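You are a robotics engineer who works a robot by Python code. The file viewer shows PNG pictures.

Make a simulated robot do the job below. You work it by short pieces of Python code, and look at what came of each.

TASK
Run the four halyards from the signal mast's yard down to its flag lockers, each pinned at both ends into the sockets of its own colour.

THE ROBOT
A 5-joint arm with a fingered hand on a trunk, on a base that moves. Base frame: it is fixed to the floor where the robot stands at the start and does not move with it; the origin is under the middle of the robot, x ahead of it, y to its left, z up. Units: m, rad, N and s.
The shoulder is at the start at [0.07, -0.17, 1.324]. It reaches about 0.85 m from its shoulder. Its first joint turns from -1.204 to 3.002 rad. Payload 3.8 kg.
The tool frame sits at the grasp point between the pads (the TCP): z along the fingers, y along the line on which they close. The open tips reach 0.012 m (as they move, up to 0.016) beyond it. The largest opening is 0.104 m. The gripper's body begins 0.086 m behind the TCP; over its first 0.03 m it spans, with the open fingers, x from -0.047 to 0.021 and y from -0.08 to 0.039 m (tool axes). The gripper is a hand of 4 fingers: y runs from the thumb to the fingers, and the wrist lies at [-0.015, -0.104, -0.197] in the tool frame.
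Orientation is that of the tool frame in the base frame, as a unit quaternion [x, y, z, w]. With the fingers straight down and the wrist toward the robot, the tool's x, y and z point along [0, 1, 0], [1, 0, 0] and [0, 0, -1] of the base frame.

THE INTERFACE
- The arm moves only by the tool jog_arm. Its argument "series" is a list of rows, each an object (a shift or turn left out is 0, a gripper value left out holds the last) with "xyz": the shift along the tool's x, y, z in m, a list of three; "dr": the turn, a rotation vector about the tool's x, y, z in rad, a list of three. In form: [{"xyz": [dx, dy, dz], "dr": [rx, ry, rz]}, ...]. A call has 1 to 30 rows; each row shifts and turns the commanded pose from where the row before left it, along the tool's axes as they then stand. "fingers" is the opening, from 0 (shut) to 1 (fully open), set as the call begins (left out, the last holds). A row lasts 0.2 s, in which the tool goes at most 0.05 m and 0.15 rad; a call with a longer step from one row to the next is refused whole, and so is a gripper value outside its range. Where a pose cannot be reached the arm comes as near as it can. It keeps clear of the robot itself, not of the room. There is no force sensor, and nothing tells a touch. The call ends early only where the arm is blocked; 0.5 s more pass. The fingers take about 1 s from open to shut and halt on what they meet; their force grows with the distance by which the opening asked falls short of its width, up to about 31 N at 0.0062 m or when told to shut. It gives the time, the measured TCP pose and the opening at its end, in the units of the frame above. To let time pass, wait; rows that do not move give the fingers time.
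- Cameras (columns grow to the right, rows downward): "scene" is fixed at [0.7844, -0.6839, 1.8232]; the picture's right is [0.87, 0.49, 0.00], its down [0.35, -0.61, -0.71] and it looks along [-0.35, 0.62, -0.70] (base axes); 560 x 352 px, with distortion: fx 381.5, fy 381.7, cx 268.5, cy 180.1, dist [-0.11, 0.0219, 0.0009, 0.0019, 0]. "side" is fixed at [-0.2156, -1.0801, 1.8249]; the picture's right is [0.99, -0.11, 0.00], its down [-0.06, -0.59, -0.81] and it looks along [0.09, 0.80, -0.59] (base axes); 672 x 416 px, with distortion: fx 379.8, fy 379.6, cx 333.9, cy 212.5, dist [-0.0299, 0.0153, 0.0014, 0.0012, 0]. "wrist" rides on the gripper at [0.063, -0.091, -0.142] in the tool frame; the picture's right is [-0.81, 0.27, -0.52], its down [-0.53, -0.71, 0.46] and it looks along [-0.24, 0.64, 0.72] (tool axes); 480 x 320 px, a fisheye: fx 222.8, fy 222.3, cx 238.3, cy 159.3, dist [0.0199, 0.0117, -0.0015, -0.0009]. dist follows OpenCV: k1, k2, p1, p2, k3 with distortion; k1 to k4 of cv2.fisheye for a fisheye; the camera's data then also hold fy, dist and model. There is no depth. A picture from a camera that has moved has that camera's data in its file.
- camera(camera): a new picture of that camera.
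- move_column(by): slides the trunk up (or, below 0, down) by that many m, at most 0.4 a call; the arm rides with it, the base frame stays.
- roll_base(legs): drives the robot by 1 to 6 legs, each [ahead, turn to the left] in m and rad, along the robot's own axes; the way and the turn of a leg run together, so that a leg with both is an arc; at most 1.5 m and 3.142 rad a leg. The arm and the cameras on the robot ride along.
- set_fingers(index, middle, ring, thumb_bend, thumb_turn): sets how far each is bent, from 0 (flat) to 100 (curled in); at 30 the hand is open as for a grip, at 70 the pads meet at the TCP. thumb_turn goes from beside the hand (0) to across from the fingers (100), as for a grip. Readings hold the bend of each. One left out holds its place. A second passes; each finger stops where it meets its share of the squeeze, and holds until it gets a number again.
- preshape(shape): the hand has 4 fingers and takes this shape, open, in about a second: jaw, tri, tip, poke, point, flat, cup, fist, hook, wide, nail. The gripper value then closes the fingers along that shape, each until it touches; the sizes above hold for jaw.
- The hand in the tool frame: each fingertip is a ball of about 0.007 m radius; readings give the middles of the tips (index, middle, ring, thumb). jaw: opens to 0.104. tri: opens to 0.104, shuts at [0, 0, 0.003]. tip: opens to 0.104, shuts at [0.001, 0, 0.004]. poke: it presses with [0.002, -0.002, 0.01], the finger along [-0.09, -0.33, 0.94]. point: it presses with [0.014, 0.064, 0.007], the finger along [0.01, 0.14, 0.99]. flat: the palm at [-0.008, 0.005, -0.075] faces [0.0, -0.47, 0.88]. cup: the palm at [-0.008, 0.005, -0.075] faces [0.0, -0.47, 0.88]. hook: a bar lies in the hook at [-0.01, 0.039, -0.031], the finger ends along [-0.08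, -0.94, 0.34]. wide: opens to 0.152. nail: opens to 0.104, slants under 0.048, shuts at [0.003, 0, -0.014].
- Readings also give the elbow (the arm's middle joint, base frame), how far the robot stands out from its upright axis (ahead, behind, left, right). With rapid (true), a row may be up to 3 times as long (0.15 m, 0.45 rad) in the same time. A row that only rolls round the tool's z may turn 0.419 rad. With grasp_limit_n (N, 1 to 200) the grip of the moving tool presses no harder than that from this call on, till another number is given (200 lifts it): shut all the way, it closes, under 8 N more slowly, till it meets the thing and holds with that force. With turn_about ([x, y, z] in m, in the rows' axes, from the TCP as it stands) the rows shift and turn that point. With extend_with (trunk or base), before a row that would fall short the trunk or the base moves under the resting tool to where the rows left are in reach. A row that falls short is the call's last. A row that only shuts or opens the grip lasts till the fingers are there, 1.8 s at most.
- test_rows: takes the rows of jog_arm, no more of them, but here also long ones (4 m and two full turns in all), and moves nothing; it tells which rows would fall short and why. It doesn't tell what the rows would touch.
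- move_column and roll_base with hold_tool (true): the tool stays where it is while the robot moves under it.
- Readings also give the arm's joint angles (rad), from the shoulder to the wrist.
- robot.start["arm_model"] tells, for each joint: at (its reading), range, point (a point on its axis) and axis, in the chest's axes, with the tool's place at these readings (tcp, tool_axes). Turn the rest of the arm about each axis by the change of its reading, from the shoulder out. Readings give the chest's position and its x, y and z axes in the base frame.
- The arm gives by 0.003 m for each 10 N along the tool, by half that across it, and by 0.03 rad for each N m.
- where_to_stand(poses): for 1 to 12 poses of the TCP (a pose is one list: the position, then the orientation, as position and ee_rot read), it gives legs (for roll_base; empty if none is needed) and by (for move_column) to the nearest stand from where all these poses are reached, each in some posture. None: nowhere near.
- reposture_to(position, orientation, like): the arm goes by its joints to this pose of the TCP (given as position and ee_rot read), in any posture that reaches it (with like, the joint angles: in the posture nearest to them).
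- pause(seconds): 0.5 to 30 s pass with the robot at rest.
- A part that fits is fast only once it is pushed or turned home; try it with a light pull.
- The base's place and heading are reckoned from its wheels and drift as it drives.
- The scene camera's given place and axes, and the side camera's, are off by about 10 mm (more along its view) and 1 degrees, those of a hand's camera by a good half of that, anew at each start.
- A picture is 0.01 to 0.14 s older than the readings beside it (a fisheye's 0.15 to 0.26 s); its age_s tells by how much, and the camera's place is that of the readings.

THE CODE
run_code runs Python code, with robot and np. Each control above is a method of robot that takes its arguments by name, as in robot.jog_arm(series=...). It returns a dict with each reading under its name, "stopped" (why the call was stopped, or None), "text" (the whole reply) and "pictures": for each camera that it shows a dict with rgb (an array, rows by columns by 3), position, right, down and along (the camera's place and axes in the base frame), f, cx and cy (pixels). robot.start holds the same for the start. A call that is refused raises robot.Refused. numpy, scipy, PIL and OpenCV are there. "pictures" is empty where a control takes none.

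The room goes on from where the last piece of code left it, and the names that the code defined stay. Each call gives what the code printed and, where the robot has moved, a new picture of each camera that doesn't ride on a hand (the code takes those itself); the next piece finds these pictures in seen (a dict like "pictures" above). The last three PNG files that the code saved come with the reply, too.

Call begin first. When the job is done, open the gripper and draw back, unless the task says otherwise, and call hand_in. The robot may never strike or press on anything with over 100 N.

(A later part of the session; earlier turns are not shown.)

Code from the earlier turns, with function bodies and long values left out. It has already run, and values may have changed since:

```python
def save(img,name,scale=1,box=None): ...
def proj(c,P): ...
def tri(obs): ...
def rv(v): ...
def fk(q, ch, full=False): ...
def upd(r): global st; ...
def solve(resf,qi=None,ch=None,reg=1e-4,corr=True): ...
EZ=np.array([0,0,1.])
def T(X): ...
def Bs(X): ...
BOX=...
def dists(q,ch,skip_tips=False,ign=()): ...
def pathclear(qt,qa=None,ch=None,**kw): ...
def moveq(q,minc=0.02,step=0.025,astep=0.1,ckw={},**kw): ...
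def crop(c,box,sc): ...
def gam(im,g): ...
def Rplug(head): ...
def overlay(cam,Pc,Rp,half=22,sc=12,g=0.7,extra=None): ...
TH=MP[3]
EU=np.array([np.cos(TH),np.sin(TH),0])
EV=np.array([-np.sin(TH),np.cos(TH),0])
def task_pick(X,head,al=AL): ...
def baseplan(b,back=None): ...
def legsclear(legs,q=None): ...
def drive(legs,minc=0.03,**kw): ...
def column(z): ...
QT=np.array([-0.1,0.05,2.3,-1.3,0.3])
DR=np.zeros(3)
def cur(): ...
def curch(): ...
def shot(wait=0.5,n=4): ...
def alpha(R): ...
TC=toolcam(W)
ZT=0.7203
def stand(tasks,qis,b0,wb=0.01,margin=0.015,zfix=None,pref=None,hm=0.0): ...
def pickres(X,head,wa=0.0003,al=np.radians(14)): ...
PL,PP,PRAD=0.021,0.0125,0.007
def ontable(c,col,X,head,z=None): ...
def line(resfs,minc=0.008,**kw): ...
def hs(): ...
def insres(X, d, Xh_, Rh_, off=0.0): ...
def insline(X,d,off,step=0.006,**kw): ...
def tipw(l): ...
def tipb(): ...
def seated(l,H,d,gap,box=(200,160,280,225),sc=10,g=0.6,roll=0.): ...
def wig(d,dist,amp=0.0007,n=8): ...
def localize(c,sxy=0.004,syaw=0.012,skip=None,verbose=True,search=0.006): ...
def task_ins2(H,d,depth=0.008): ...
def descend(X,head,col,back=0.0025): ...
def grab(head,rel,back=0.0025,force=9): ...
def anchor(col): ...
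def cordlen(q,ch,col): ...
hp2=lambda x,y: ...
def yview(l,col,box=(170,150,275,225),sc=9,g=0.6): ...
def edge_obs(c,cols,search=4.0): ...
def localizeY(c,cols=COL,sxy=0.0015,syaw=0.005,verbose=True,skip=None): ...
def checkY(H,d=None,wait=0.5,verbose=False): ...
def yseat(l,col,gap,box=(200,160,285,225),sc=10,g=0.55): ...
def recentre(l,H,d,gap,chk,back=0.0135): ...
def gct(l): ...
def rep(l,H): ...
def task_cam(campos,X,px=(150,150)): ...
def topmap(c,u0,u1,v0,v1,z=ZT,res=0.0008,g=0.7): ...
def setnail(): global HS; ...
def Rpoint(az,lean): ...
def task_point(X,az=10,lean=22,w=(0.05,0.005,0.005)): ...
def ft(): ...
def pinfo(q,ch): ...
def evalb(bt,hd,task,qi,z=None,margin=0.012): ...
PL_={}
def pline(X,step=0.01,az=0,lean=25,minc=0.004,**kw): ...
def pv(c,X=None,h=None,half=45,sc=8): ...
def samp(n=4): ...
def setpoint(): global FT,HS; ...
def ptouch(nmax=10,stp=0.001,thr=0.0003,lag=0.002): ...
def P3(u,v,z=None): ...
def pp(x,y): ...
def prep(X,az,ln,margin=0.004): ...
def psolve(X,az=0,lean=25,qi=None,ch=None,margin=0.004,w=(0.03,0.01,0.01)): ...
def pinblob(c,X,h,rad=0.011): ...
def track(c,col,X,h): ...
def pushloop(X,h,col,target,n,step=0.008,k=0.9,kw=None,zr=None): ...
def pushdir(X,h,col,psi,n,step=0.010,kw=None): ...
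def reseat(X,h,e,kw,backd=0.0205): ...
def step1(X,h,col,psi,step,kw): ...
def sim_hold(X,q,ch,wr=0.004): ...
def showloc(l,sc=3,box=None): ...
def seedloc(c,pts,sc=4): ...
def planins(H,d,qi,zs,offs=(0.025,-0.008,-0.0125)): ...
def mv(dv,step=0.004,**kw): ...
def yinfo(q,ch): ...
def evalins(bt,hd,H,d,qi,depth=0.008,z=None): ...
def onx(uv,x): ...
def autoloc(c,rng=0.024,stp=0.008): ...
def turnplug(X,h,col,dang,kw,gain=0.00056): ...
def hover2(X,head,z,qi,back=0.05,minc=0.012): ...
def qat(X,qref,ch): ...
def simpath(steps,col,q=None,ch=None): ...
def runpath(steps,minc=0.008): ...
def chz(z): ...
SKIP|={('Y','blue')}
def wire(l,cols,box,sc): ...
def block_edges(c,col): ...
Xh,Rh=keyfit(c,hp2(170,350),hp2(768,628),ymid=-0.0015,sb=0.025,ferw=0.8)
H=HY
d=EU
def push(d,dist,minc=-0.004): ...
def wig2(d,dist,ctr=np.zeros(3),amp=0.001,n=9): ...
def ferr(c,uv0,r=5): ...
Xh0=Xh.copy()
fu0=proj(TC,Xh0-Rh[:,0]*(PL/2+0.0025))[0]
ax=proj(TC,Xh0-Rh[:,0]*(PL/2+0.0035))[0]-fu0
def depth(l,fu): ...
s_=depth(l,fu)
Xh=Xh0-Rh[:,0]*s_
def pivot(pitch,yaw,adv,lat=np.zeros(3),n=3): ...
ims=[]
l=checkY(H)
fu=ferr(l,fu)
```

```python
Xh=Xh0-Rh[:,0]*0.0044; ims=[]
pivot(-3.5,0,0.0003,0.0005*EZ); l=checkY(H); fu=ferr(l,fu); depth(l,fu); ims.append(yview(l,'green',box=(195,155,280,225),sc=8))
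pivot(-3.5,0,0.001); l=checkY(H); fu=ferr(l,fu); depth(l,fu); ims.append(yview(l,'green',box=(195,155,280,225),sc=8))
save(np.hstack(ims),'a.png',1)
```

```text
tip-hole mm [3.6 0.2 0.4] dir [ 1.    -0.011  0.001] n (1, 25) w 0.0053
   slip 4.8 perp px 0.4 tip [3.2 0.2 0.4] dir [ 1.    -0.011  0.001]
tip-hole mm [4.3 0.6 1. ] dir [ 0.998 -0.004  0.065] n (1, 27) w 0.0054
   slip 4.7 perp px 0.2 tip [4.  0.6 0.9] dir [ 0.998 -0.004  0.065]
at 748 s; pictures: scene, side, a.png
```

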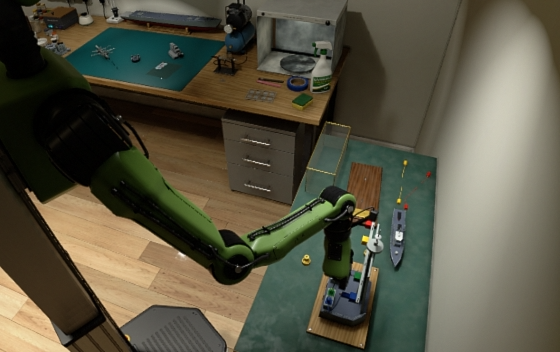

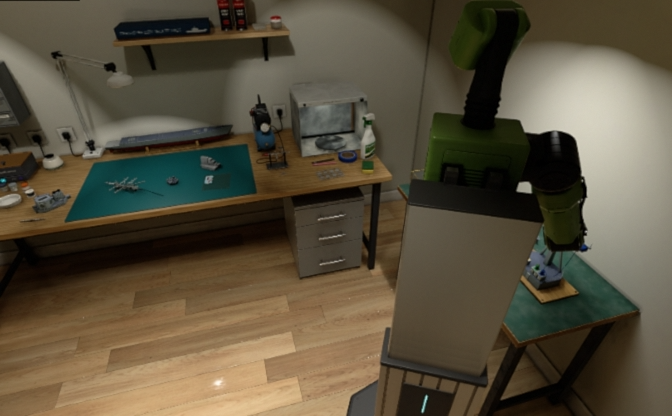

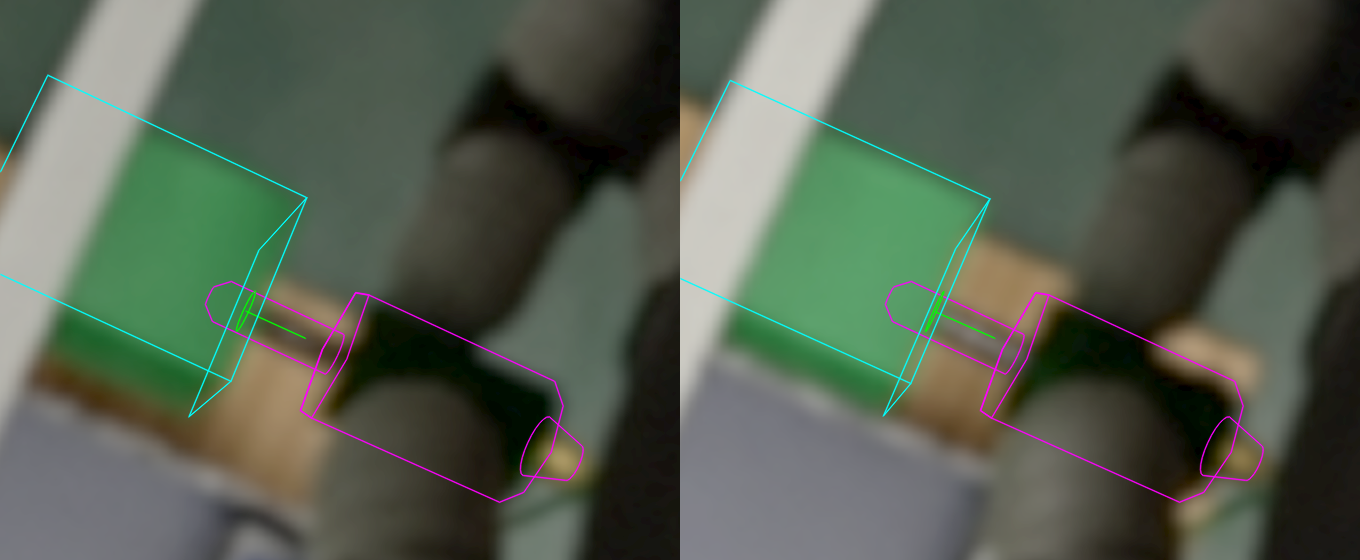

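```python
Xh=Xh0-Rh[:,0]*0.0047; ims=[]
pivot(-0.5,0,0.002,-0.0005*EV-0.0005*EZ); l=checkY(H); fu=ferr(l,fu); depth(l,fu); hs(); ims.append(yview(l,'green',box=(195,155,280,225),sc=8))
save(np.hstack(ims),'a.png',1)
```

```text
tip-hole mm [6.4 0.4 0.6] dir [ 0.997 -0.005  0.073] n (1, 26) w 0.0054
   slip 4.4 perp px 1.2 tip [6.7 0.4 0.6] dir [ 0.997 -0.005  0.073]
w 0.0054 [0.0037, 0.0088, -0.0121] [0.003, -0.0134, -0.0149]
at 750 s; pictures: scene, side, a.png
```

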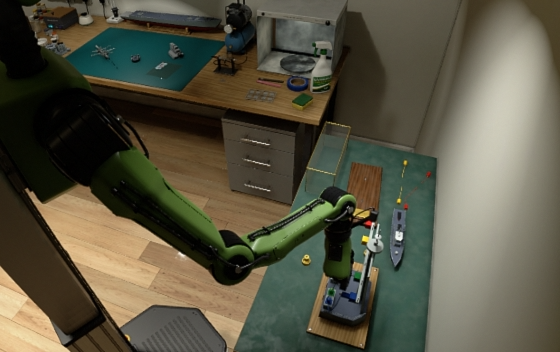

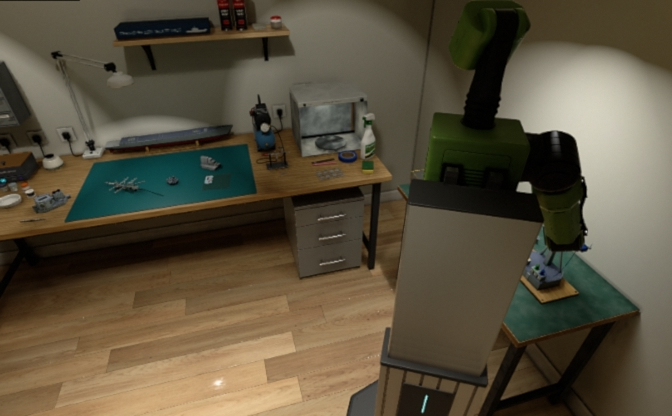

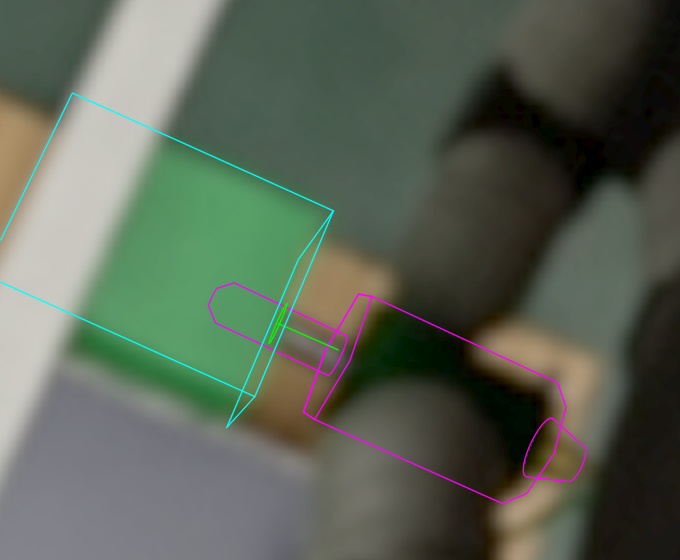

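```python
ims=[]
pivot(0,0,0.0025,-0.0002*EV); l=checkY(H); fu=ferr(l,fu); depth(l,fu); hs(); ims.append(yview(l,'green',box=(195,155,280,225),sc=8)); rep(l,H)
save(np.hstack(ims),'a.png',1); save(gam(l['rgb'],0.6),'c.png',3)
```

```text
tip-hole mm [ 8.1 -0.3  0.6] dir [ 0.997 -0.004  0.072] n (1, 25) w 0.0053
   slip 5.0 perp px 3.4 tip [ 7.9 -0.3  0.6] dir [ 0.997 -0.004  0.072]
w 0.0053 [0.0037, 0.0088, -0.0121] [0.003, -0.0134, -0.0149]
GC-hole mm [-13.1  -2.4   5. ] tool [-11.4   0.8  -8.6]
at 751 s; pictures: scene, side, a.png, c.png
```

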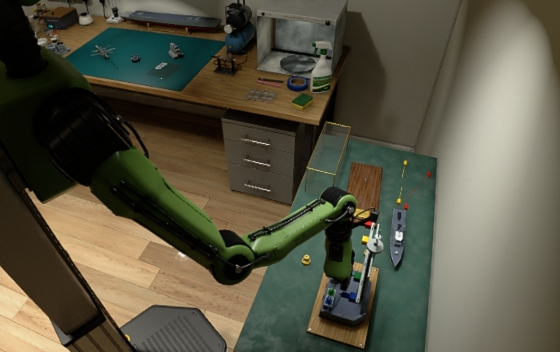

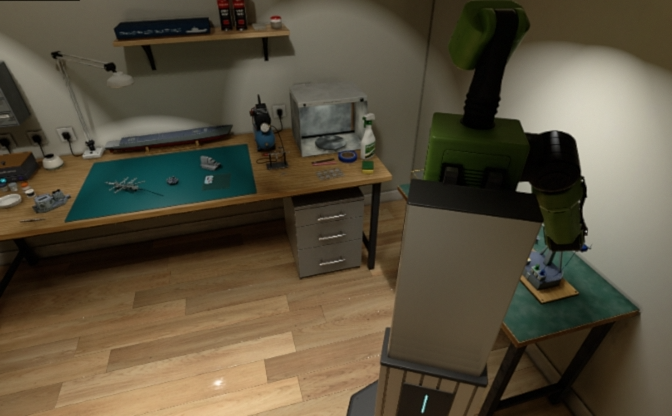

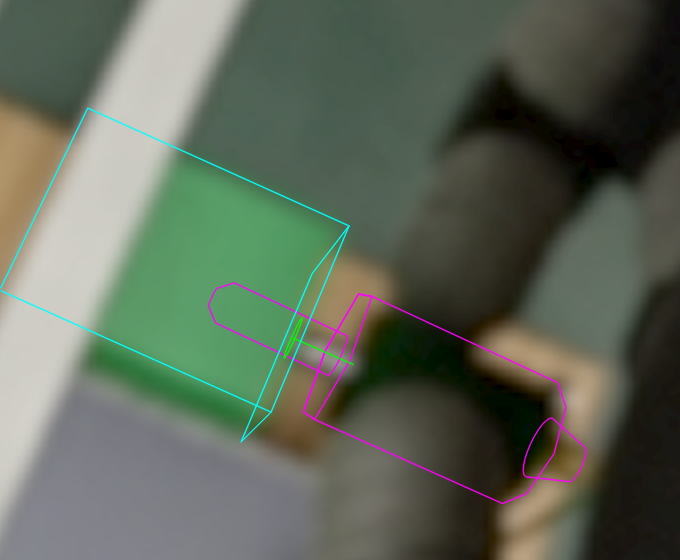

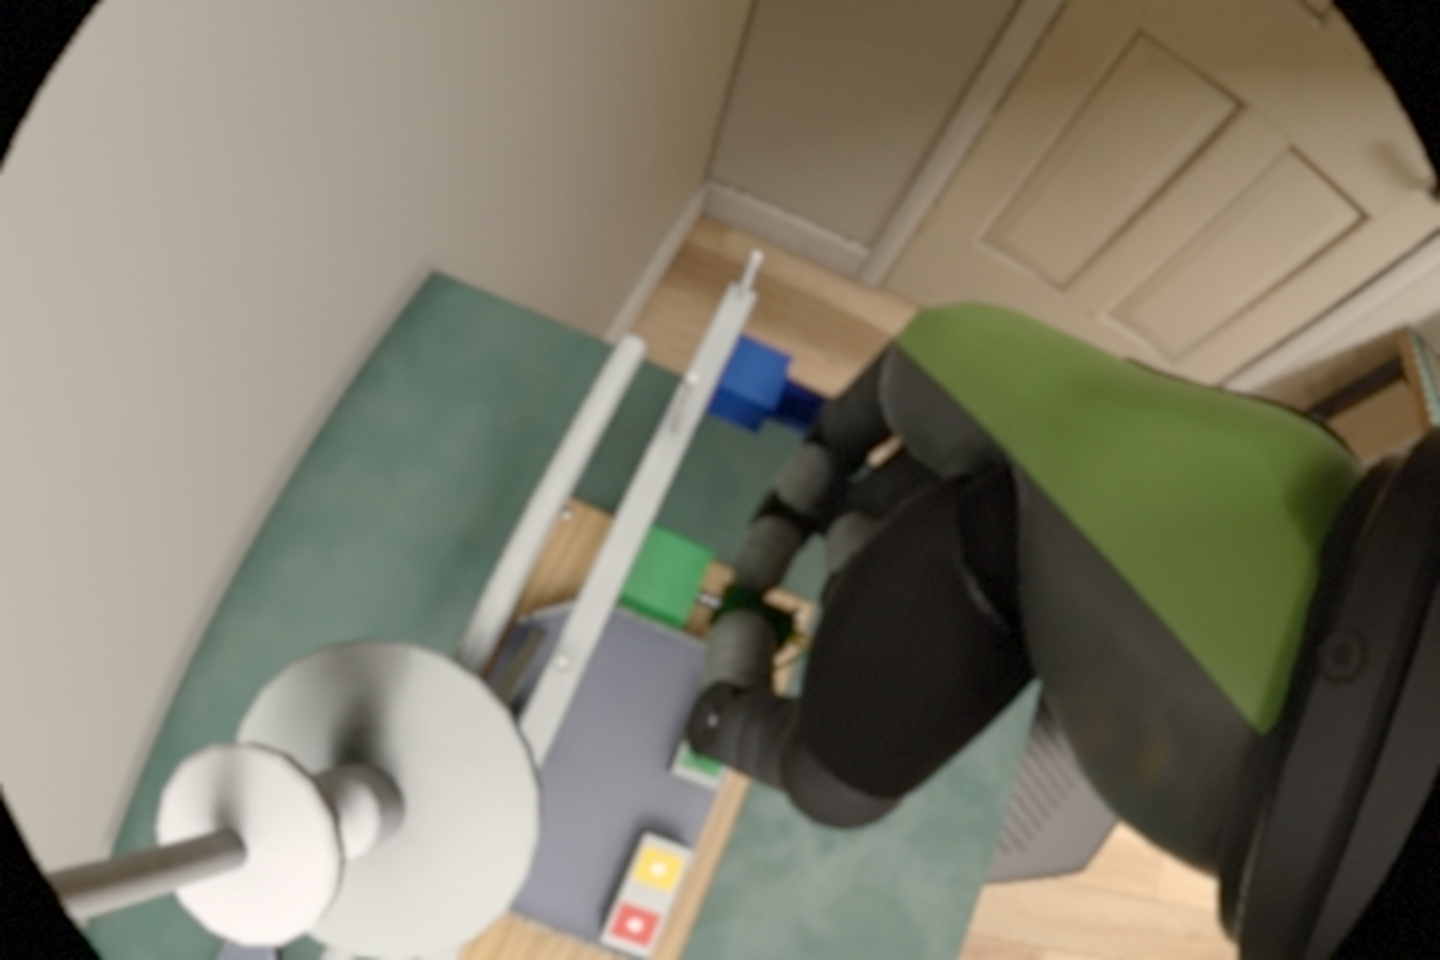

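```python
def mv(dv,step=0.004,minc=-0.004,**kw): return insline(tipb()+dv,cur()[1]@Rh[:,0],0,step,minc=minc,**kw)
upd(robot.jog_arm(series=[{}],fingers=0.17)); hs()
mv(-0.008*EU+0.002*EZ,0.004); mv(-0.025*EU,0.006); l=checkY(H); rep(l,H); ims=[yseat(l,'green',0.0045,box=(180,150,265,215),sc=8)]
save(np.hstack(ims),'a.png',1); save(gam(l['rgb'],0.6),'c.png',3)
```

```text
w 0.0174 [0.0029, 0.0159, -0.0127] [0.0031, -0.0171, -0.015]
tip-hole mm [-23.1   0.1   2.5] dir [ 0.997 -0.011  0.071] n (1, 33) w 0.0185
GC-hole mm [-44.4  -2.    6.9] tool [-41.2  -0.9 -18.1]
at 755 s; pictures: scene, side, a.png, c.png
```

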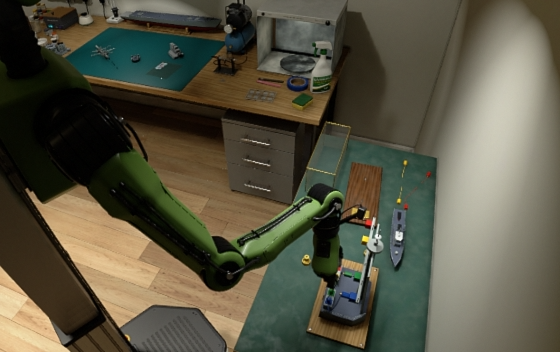

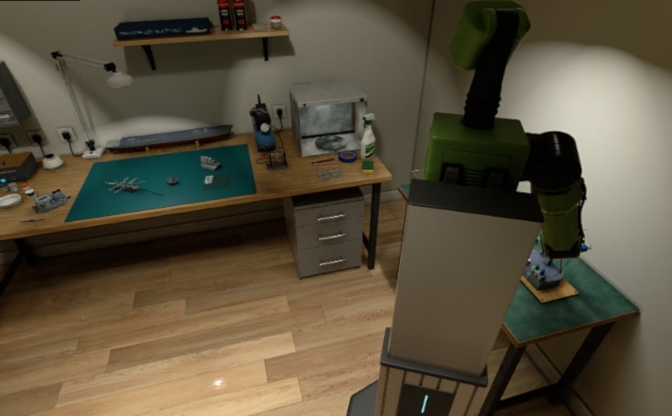

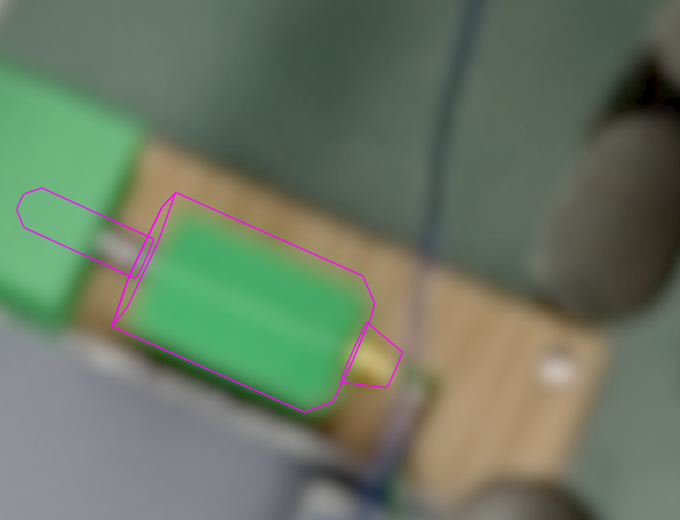

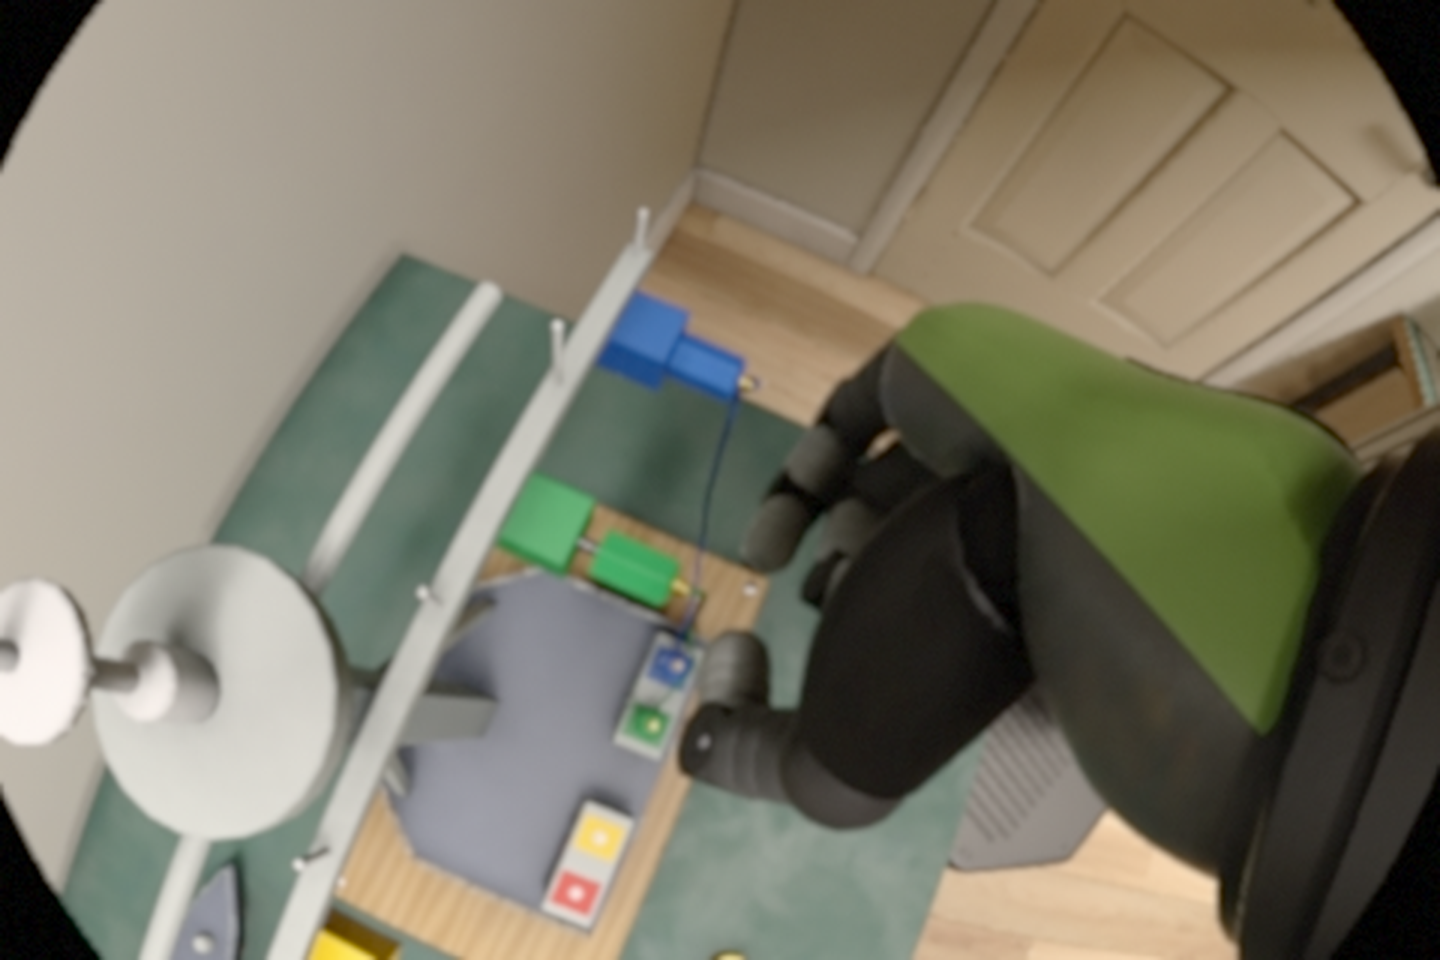

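```python
upd(robot.jog_arm(series=[{}],fingers=0.0,grasp_limit_n=8)); hs(); l=checkY(H)
def recentre(l,H,d,gap,chk,back=0.0135):
    Gt=H-d*(gap+back)
    for i in range(2):
        dl=Gt-gct(l); print('recentre',(cur()[1].T@dl*1000).round(1))
        if np.linalg.norm(dl)<0.0007: break
        insline(tipb()+dl,cur()[1]@Rh[:,0],0,0.003,minc=-0.003); l=chk(H,d)
    print('left',(cur()[1].T@(Gt-gct(l))*1000).round(1)); return l
l=recentre(l,H,d,0.005,checkY,back=0.036); rep(l,H)
BXY=(180,150,275,220); ims=[yseat(l,'green',0.0,box=BXY,sc=6)]
for dist in (0.007,0.004):
    push(d,dist); l=checkY(H); rep(l,H); hs(); ims.append(yseat(l,'green',0.0,box=BXY,sc=6))
save(np.hstack(ims),'a.png',1)
```

```text
w 0.0001 [0.0039, 0.0039, -0.0133] [0.0015, -0.007, -0.0152]
tip-hole mm [-24.   -0.1   2.4] dir [ 0.997 -0.012  0.071] n (1, 33) w 0.0001
recentre [ 2.4 -0.1  7.9]
tip-hole mm [-19.3   1.6  -4.3] dir [ 0.997 -0.01   0.075] n (1, 32) w 0.0001
recentre [-0.4 -0.5 -0. ]
left [-0.4 -0.5 -0. ]
GC-hole mm [-40.6  -0.5  -0.1] tool [-39.3  -0.  -10.3]
tip-hole mm [-13.9   1.6  -3. ] dir [ 0.997 -0.009  0.078] n (0, 30) w 0.0001
GC-hole mm [-35.3  -0.5   1.2] tool [-33.8  -0.4 -10.2]
w 0.0001 [0.0036, 0.0024, -0.014] [0.0015, -0.007, -0.0152]
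tip-hole mm [-9.8  1.  -2.6] dir [ 0.997 -0.008  0.077] n (2, 30) w 0.0001
GC-hole mm [-31.1  -1.2   1.6] tool [-29.7   0.2  -9.7]
w 0.0001 [0.0036, 0.0024, -0.014] [0.0015, -0.007, -0.0152]
at 762 s; pictures: scene, side, a.png
```

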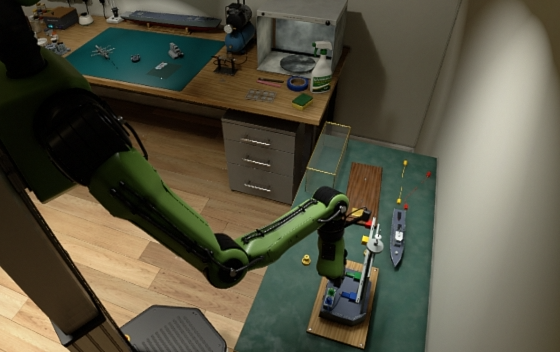

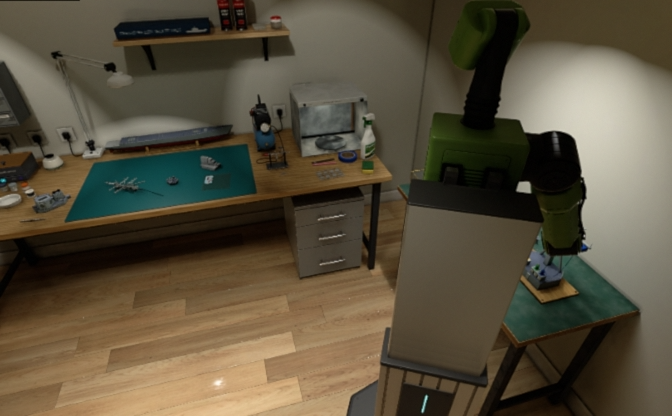

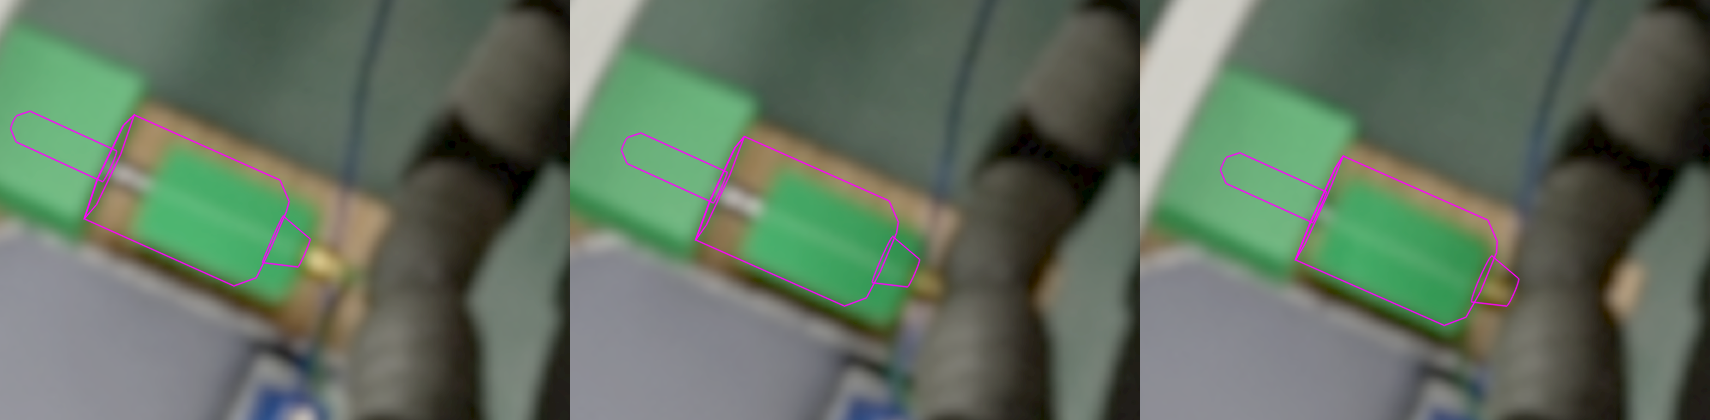

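```python
ims=[]
for dist in (0.003,0.003):
    push(d,dist); l=checkY(H); rep(l,H); ims.append(yseat(l,'green',0.0,box=BXY,sc=6))
    if T(gct(l)-H)[0]>-0.0275: break
mv(-0.018*EU,0.005); upd(robot.jog_arm(series=[{}],fingers=0.1)); l=checkY(H); rep(l,H); ims.append(yseat(l,'green',0.0,box=BXY,sc=6))
save(np.hstack(ims),'a.png',1); save(gam(crop(l,(160,90,270,220),7),0.6),'c.png',1)
```

```text
tip-hole mm [-7.7  1.2 -2.7] dir [ 0.997 -0.009  0.077] n (2, 30) w 0.0001
GC-hole mm [-29.   -0.9   1.5] tool [-27.6  -0.   -9. ]
tip-hole mm [-5.8  1.  -2. ] dir [ 0.997 -0.003  0.076] n (2, 29) w 0.0001
GC-hole mm [-27.1  -1.2   2.2] tool [-25.6   0.1  -9.3]
  line off [-0.0048 -0.0006  0.0017]
tip-hole mm [-19.4   1.7  -4.2] dir [ 0.997 -0.008  0.071] n (1, 31) w 0.0105
GC-hole mm [-40.7  -0.4   0.1] tool [-39.4  -0.2 -10.4]
at 768 s; pictures: scene, side, a.png, c.png
```

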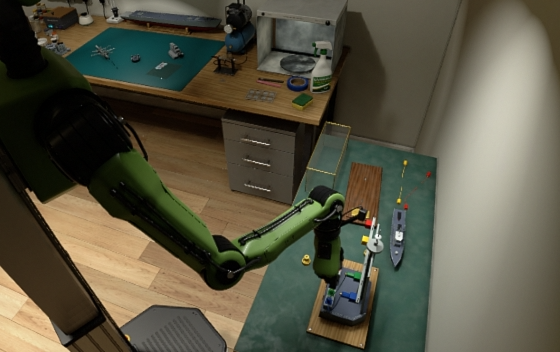

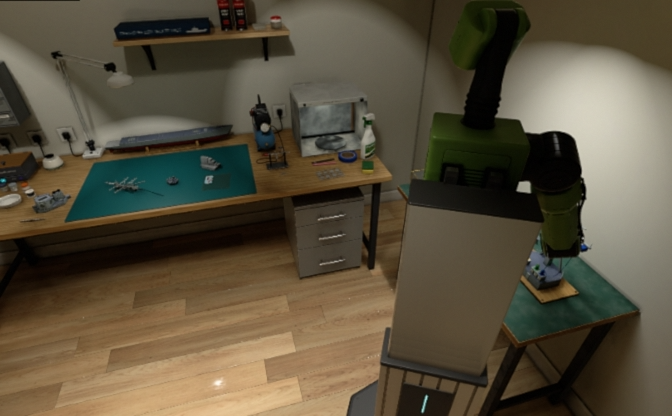

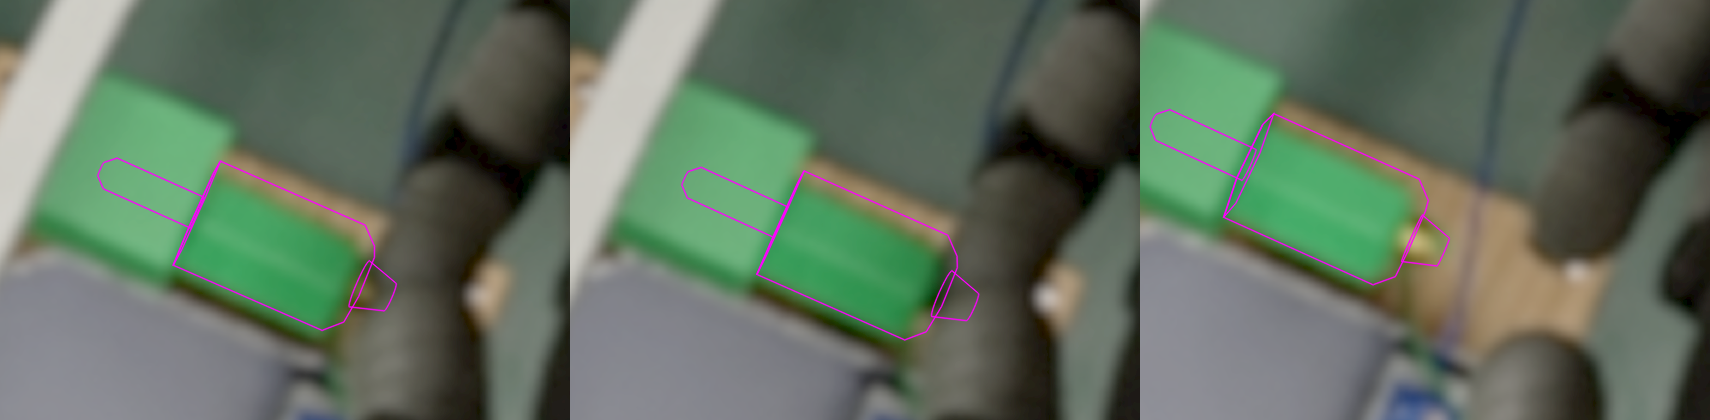

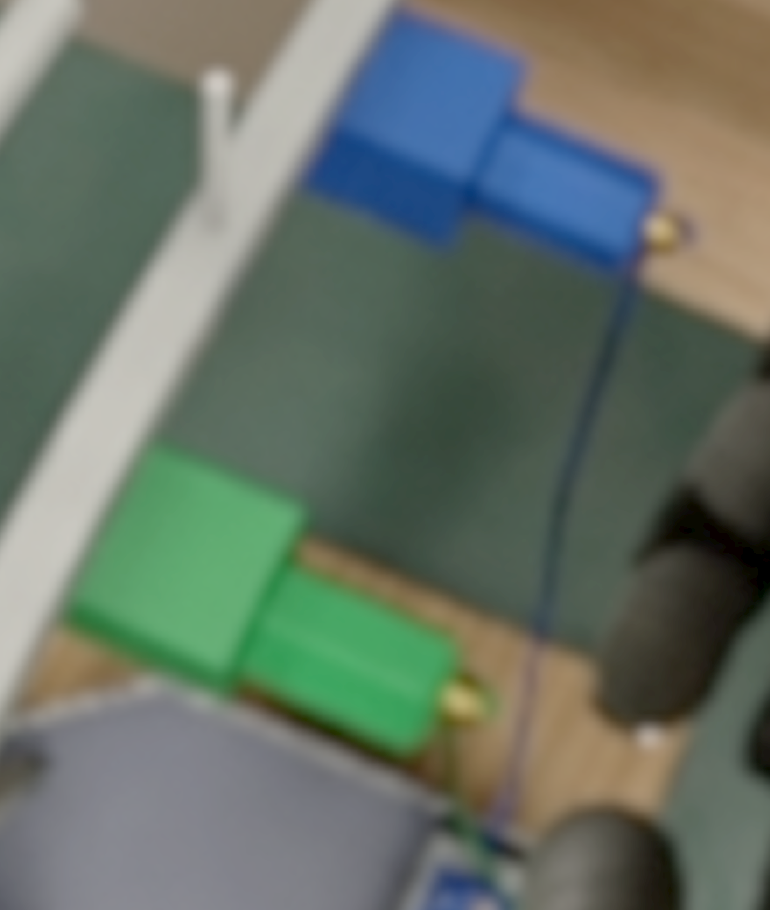

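```python
SKIP|={('Y','green')}; BUSY=set()
BOX['p_ygreen']=(np.array([0.655,-0.256,0.953]),np.array([0.686,-0.241,0.968]))
mv(-0.04*EU+0.02*EZ,0.015); print(pathclear(QT))
moveq(QT,minc=0.02,step=0.04,astep=0.14)
for az in (88,100,110,120):
    print(az); b,o=stand([task_pick(Bs([0.802,0.517,ZT+0.006]),TH+np.radians(az),np.radians(14))],[[0.5,0.0,1.3,-0.8,0.3]],np.r_[Bs([0.2,0.3,0])[:2],TH+0.5])
for bt,hd in (((0.10,0.39),25),((0.15,0.35),25),((0.15,0.35),32),((0.2,0.28),32),((0.2,0.28),40),((0.24,0.2),45)):
    out=[]
    for az in (88,95,100,110,120):
        q,ch,e=evalb(bt,hd,pickres(Bs([0.802,0.517,ZT+0.006]),TH+np.radians(az)),[0.5,0.0,1.3,-0.8,0.3]); out.append(f'{az}:{alpha(fk(q,ch)[1]):.0f}(j2 {q[1]:.2f},z {ch[2]:.2f})'+('' if e<0.001 else '!'))
    print(bt,hd,' '.join(out))
```

```text
(np.float64(0.0449), 0, 'p_ygreen')
88
base [0.0546 0.3133 1.0304] table [0.1057 0.3   ] 49.5
  q [ 0.4209  0.3634  1.1012 -0.9373  0.9322] z 1.211 res 0.0 body clear 0.015 19 glass
100
base [0.1084 0.2867 0.9412] table [0.1543 0.2648] 44.4
  q [ 0.4477  0.1858  1.0148 -0.8028  0.6596] z 1.244 res 0.0 body clear 0.021 11 table
110
base [0.1639 0.2454 0.9006] table [0.2022 0.215 ] 42.1
  q [ 0.4797  0.0482  0.9307 -0.7279  0.4606] z 1.261 res 0.0 body clear 0.021 11 table
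120
base [0.2619 0.2007 1.0715] table [0.2915 0.1547] 51.9
  q [ 0.3949  0.047   0.8    -0.5123  0.4614] z 1.332 res 0.0 body clear 0.021 11 table
(0.1, 0.39) 25 88:18(j2 0.05,z 1.24) 95:12(j2 0.05,z 1.24) 100:8(j2 0.05,z 1.23) 110:1(j2 0.04,z 1.23) 120:-6(j2 0.03,z 1.23)
(0.15, 0.35) 25 88:24(j2 -0.02,z 1.28) 95:18(j2 -0.02,z 1.28) 100:14(j2 -0.03,z 1.28) 110:6(j2 -0.03,z 1.27) 120:-1(j2 -0.04,z 1.27)
(0.15, 0.35) 32 88:23(j2 0.08,z 1.30) 95:16(j2 0.08,z 1.30) 100:12(j2 0.08,z 1.30) 110:4(j2 0.07,z 1.30) 120:-3(j2 0.07,z 1.29)
(0.2, 0.28) 32 88:33(j2 -0.03,z 1.31) 95:25(j2 -0.03,z 1.30) 100:20(j2 -0.03,z 1.30) 110:12(j2 -0.04,z 1.30) 120:4(j2 -0.04,z 1.30)
(0.2, 0.28) 40 88:32(j2 0.10,z 1.27) 95:23(j2 0.09,z 1.30) 100:18(j2 0.09,z 1.30) 110:10(j2 0.08,z 1.30) 120:2(j2 0.08,z 1.30)
(0.24, 0.2) 45 88:43(j2 0.05,z 1.27)! 95:34(j2 0.05,z 1.25) 100:27(j2 0.05,z 1.30) 110:17(j2 0.04,z 1.30) 120:9(j2 0.04,z 1.30)
at 774 s; pictures: scene, side
```

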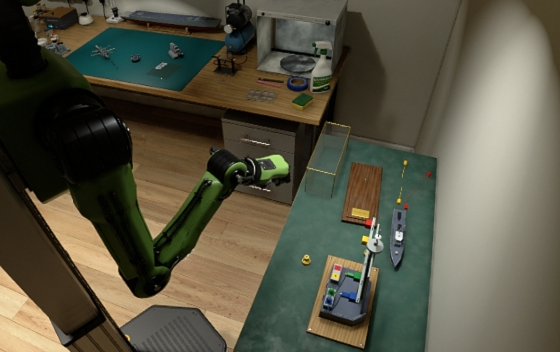

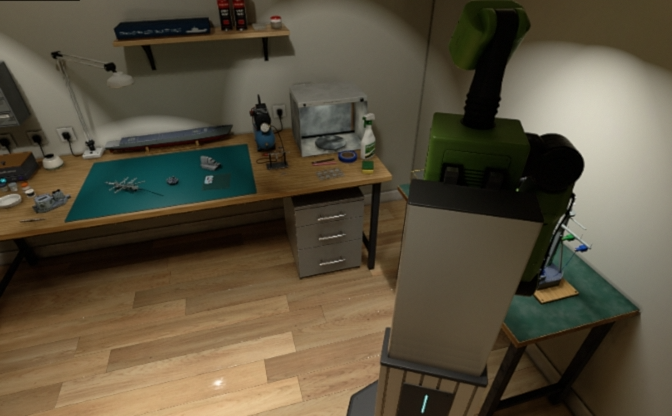

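```python
XY=Bs([0.802,0.517,ZT+0.006])
for bt,hd in (((0.10,0.33),38),((0.10,0.33),44),((0.08,0.33),38),((0.08,0.35),34),((0.12,0.33),46),((0.06,0.33),36)):
    for z in (1.21,1.24,1.27):
        ch=np.r_[Bs([bt[0],bt[1],0])[:2],z,TH+np.radians(hd)]; q,res=solve(pickres(XY,TH+np.radians(89)),qi=[0.5,0.2,1.0,-0.8,0.7],ch=ch,corr=False); sd,ks=dists(q,ch)
        print(bt,hd,z,q.round(2),np.abs(res[:6]).max().round(4),'alpha',alpha(fk(q,ch)[1]).round(1),'glass',sd[:,ks.index('glass')].min().round(3))
```

```text
(0.1, 0.33) 38 1.21 [ 0.53  0.2   0.99 -0.84  0.74] 0.0 alpha 17.0 glass 0.016
(0.1, 0.33) 38 1.24 [ 0.55  0.19  0.83 -0.71  0.74] 0.0 alpha 17.7 glass 0.036
(0.1, 0.33) 38 1.27 [ 0.61  0.18  0.62 -0.54  0.74] 0.0 alpha 18.5 glass 0.055
(0.1, 0.33) 44 1.21 [ 0.46  0.31  1.07 -0.92  0.81] 0.0 alpha 13.1 glass 0.015
(0.1, 0.33) 44 1.24 [ 0.48  0.29  0.94 -0.79  0.82] 0.0 alpha 14.3 glass 0.033
(0.1, 0.33) 44 1.27 [ 0.51  0.28  0.76 -0.64  0.82] 0.0 alpha 15.5 glass 0.052
(0.08, 0.33) 38 1.21 [ 0.61  0.21  0.84 -0.79  0.71] 0.0 alpha 16.0 glass 0.027
(0.08, 0.33) 38 1.24 [ 0.65  0.2   0.65 -0.63  0.71] 0.0 alpha 16.8 glass 0.048
(0.08, 0.33) 38 1.27 [ 0.82  0.19  0.19 -0.32  0.69] 0.0003 alpha 18.1 glass 0.077
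(0.08, 0.35) 34 1.21 [ 0.63  0.17  0.82 -0.77  0.65] 0.0 alpha 16.1 glass 0.028
(0.08, 0.35) 34 1.24 [ 0.68  0.16  0.62 -0.62  0.65] 0.0 alpha 16.7 glass 0.048
(0.08, 0.35) 34 1.27 [ 0.83  0.15  0.19 -0.31  0.65] 0.0012 alpha 18.1 glass 0.075
(0.12, 0.33) 46 1.21 [ 0.37  0.33  1.2  -0.98  0.87] 0.0 alpha 12.7 glass 0.007
(0.12, 0.33) 46 1.24 [ 0.38  0.32  1.09 -0.85  0.88] 0.0 alpha 14.2 glass 0.026
(0.12, 0.33) 46 1.27 [ 0.4   0.31  0.94 -0.71  0.88] 0.0 alpha 15.6 glass 0.044
(0.06, 0.33) 36 1.21 [ 0.75  0.18  0.6  -0.67  0.67] 0.0 alpha 16.5 glass 0.044
(0.06, 0.33) 36 1.24 [ 0.89  0.18  0.19 -0.37  0.66] 0.0012 alpha 18.2 glass 0.069
(0.06, 0.33) 36 1.27 [ 0.82  0.17  0.19 -0.23  0.72] 0.01 alpha 22.2 glass 0.058
at 774 s; pictures: none, as the robot has not moved
```

```python
for nm,pa,pb in (('spray top',(322,43),(368,115)),('spray base',(321,88),(368,158)),('booth front R top',(337,22),(366,100))):
    X_,e=tri([(seen['scene'],np.array(pa,float)),(seen['side'],np.array(pb,float))]); print(nm,T(X_),e)
BOX['desk']=(np.array([-1.5,0.64,0.68]),np.array([0.40,1.4,0.78]))
BOX['spray']=(np.array([0.2,0.78,0.7]),np.array([0.42,0.98,1.05]))
column(1.46)
bA=np.r_[Bs([0.032,0.244,0])[:2],TH+np.radians(46)]
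legs=baseplan(bA)+[[0.12,0]]; print(legs,legsclear(legs))
```

```text
spray top [0.3214 0.8429 1.0427] [[-0.6, 4.3], [-0.5, -3.6]]
spray base [0.3355 0.8512 0.7865] [[-1.1, 6.6], [-1.0, -5.6]]
booth front R top [0.3553 0.9781 1.0869] [[-1.0, 6.3], [-0.5, -5.2]]
[[0, 0.54549760419741], [0.6904020926815352, 0], [0, -0.8080638298690306], [0.12, 0]] ((np.float64(0.0817), 2, 'spray'), array([0.0592, 0.3448, 1.4585, 0.9689]))
at 775 s; pictures: scene, side
```

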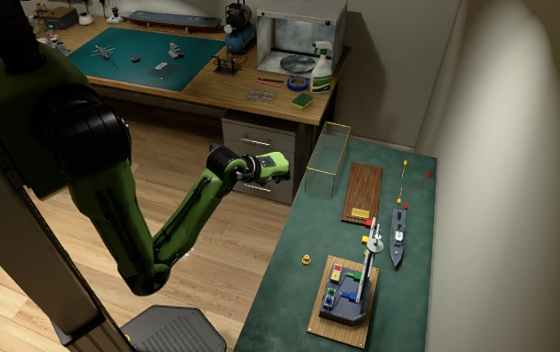

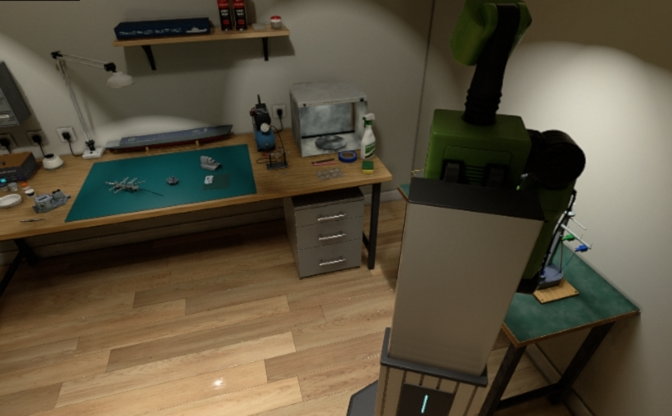

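```python
drive(legs); print(T(np.r_[curch()[:2],0]),np.degrees(curch()[3]-TH))
upd(robot.jog_arm(series=[{}],fingers=0.26,grasp_limit_n=9))
q,res=solve(pickres(Bs([0.76,0.45,0.98]),TH+np.radians(89)),qi=[0.4,0.3,1.3,-1.0,0.8]); print(q,np.abs(res[:6]).max(),pathclear(q))
moveq(q,minc=0.04,step=0.04,astep=0.14); c=shot()
save(gam(c['rgb'],0.6),'c.png',3); save(topmap(c,0.40,0.96,0.1,0.66,res=0.0006),'b.png',1)
for k,col,u,v,az in (('rA','red',0.905,0.482,80),('yA','yellow',0.802,0.517,90),('yB','yellow',0.80,0.283,-90)):
    X,h=ontable(c,col,Bs([u,v,ZT+0.006]),TH+np.radians(az)); PL_[k]=(X,h); print(k,T(X),np.degrees(h-TH).round(1))
```

```text
legs [[0.0, 0.545], [0.69, 0.0], [0.0, -0.808], [0.12, 0.0]] (np.float64(0.0817), 2, 'spray') [0.0592 0.3448 1.4585 0.9689]
t 783.4 p [0.443  0.6496 1.1044] q [-0.103  0.051  2.311 -1.3    0.3  ] ch [0.0503 0.3493 1.4583 0.9857] w 0.0105 stop None
[0.1074 0.3362 0.    ] 46.96375430151958
[ 0.165   0.4512  1.4884 -1.1781  0.8897] 1.8484966654893127e-07 (np.float64(0.1371), 3, 'wall')
rA [0.8962 0.4919 0.7263] 72.1
yA [0.796  0.5308 0.7263] 88.6
yB [0.7735 0.2871 0.7263] -75.1
at 787 s; pictures: scene, side, c.png, b.png
```

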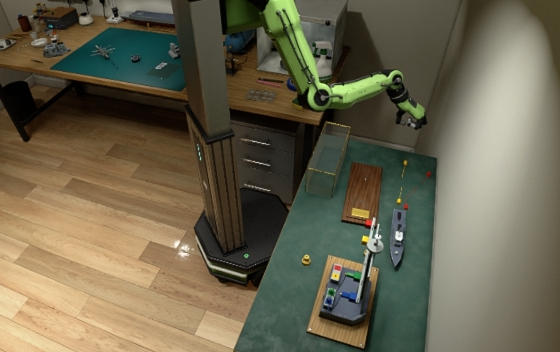

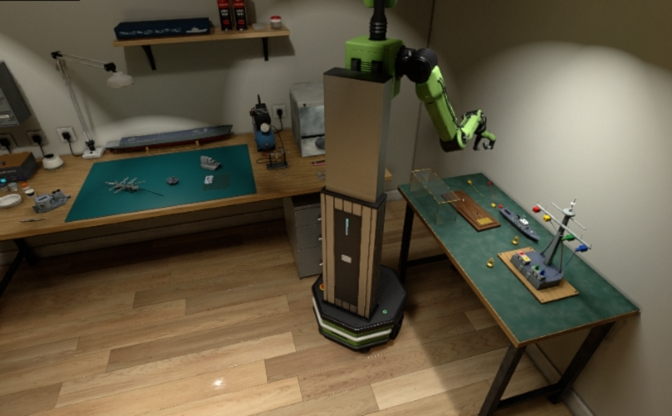

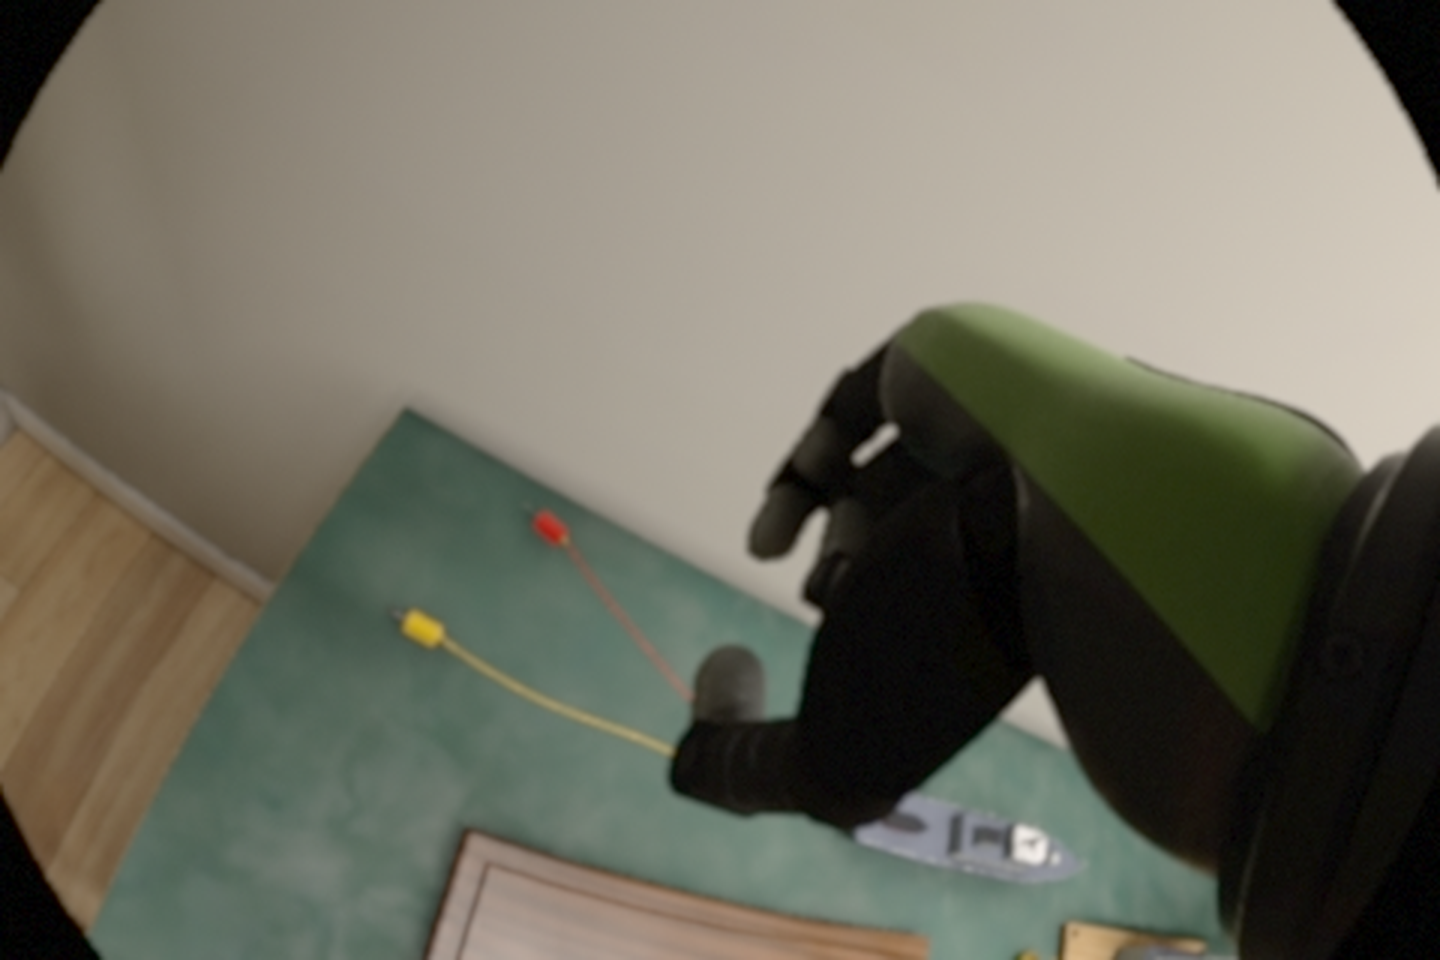

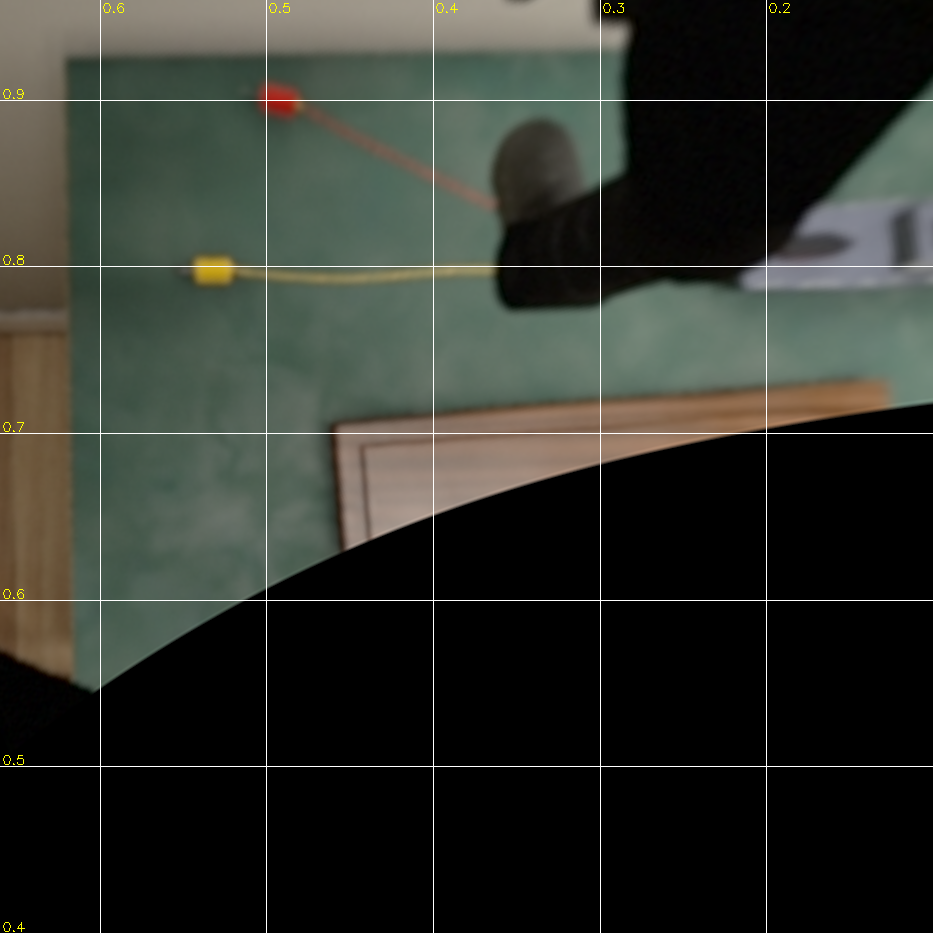

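```python
sh=Bs([0.006,-0.012,0]); DR=DR+np.array([sh[0],sh[1],0])
BOX['wall']=(np.array([0.935,-2,0]),np.array([1.5,2,3.]))
BOX['ship']=(np.array([0.785,-0.035,0.72]),np.array([0.842,0.24,0.757])); BOX['shipS']=(np.array([0.793,0.04,0.72]),np.array([0.835,0.155,0.783])); BOX['shipM']=(np.array([0.798,0.07,0.72]),np.array([0.833,0.11,0.80]))
XY=PL_['yA'][0]+sh; hY=TH+np.radians(88.8)
for z in (1.25,1.27,1.29):
    q,res=solve(pickres(XY,hY),qi=[0.4,0.3,0.94,-0.7,0.88],ch=chz(z)); sd,ks=dists(q,chz(z)); print(z,q.round(2),alpha(fk(q,chz(z))[1]).round(1),sd[:,ks.index('glass')].min().round(3))
hover2(XY,hY,1.265,[0.4,0.3,0.94,-0.7,0.88])
c=shot(); XY,hY,h2,dd=track(c,'yellow',XY,hY); print(T(XY),np.degrees([hY-TH,h2-TH]).round(1),round(dd,4)); ims=[overlay(c,XY,Rplug(hY),35,10,g=0.6)]
save(np.hstack(ims),'a.png',1)
```

```text
1.25 [ 0.39  0.33  1.03 -0.81  0.9 ] 14.7 0.033
1.27 [ 0.41  0.32  0.92 -0.71  0.9 ] 15.7 0.046
1.29 [ 0.44  0.31  0.8  -0.6   0.9 ] 16.7 0.056
grasp q [ 0.4013  0.3192  0.9605 -0.7445  0.8982] alpha 15.4 0.0 (np.float64(0.0012), 2, 'table')
t 790.7 p [0.6763 0.6522 0.7567] q [ 0.312  0.316  1.243 -0.934  0.939] ch [0.0602 0.3412 1.2679 0.9857] w 0.0262 stop None
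[0.8025 0.5177 0.7263] [87.7 89.1] 0.0162
at 791 s; pictures: scene, side, a.png
```

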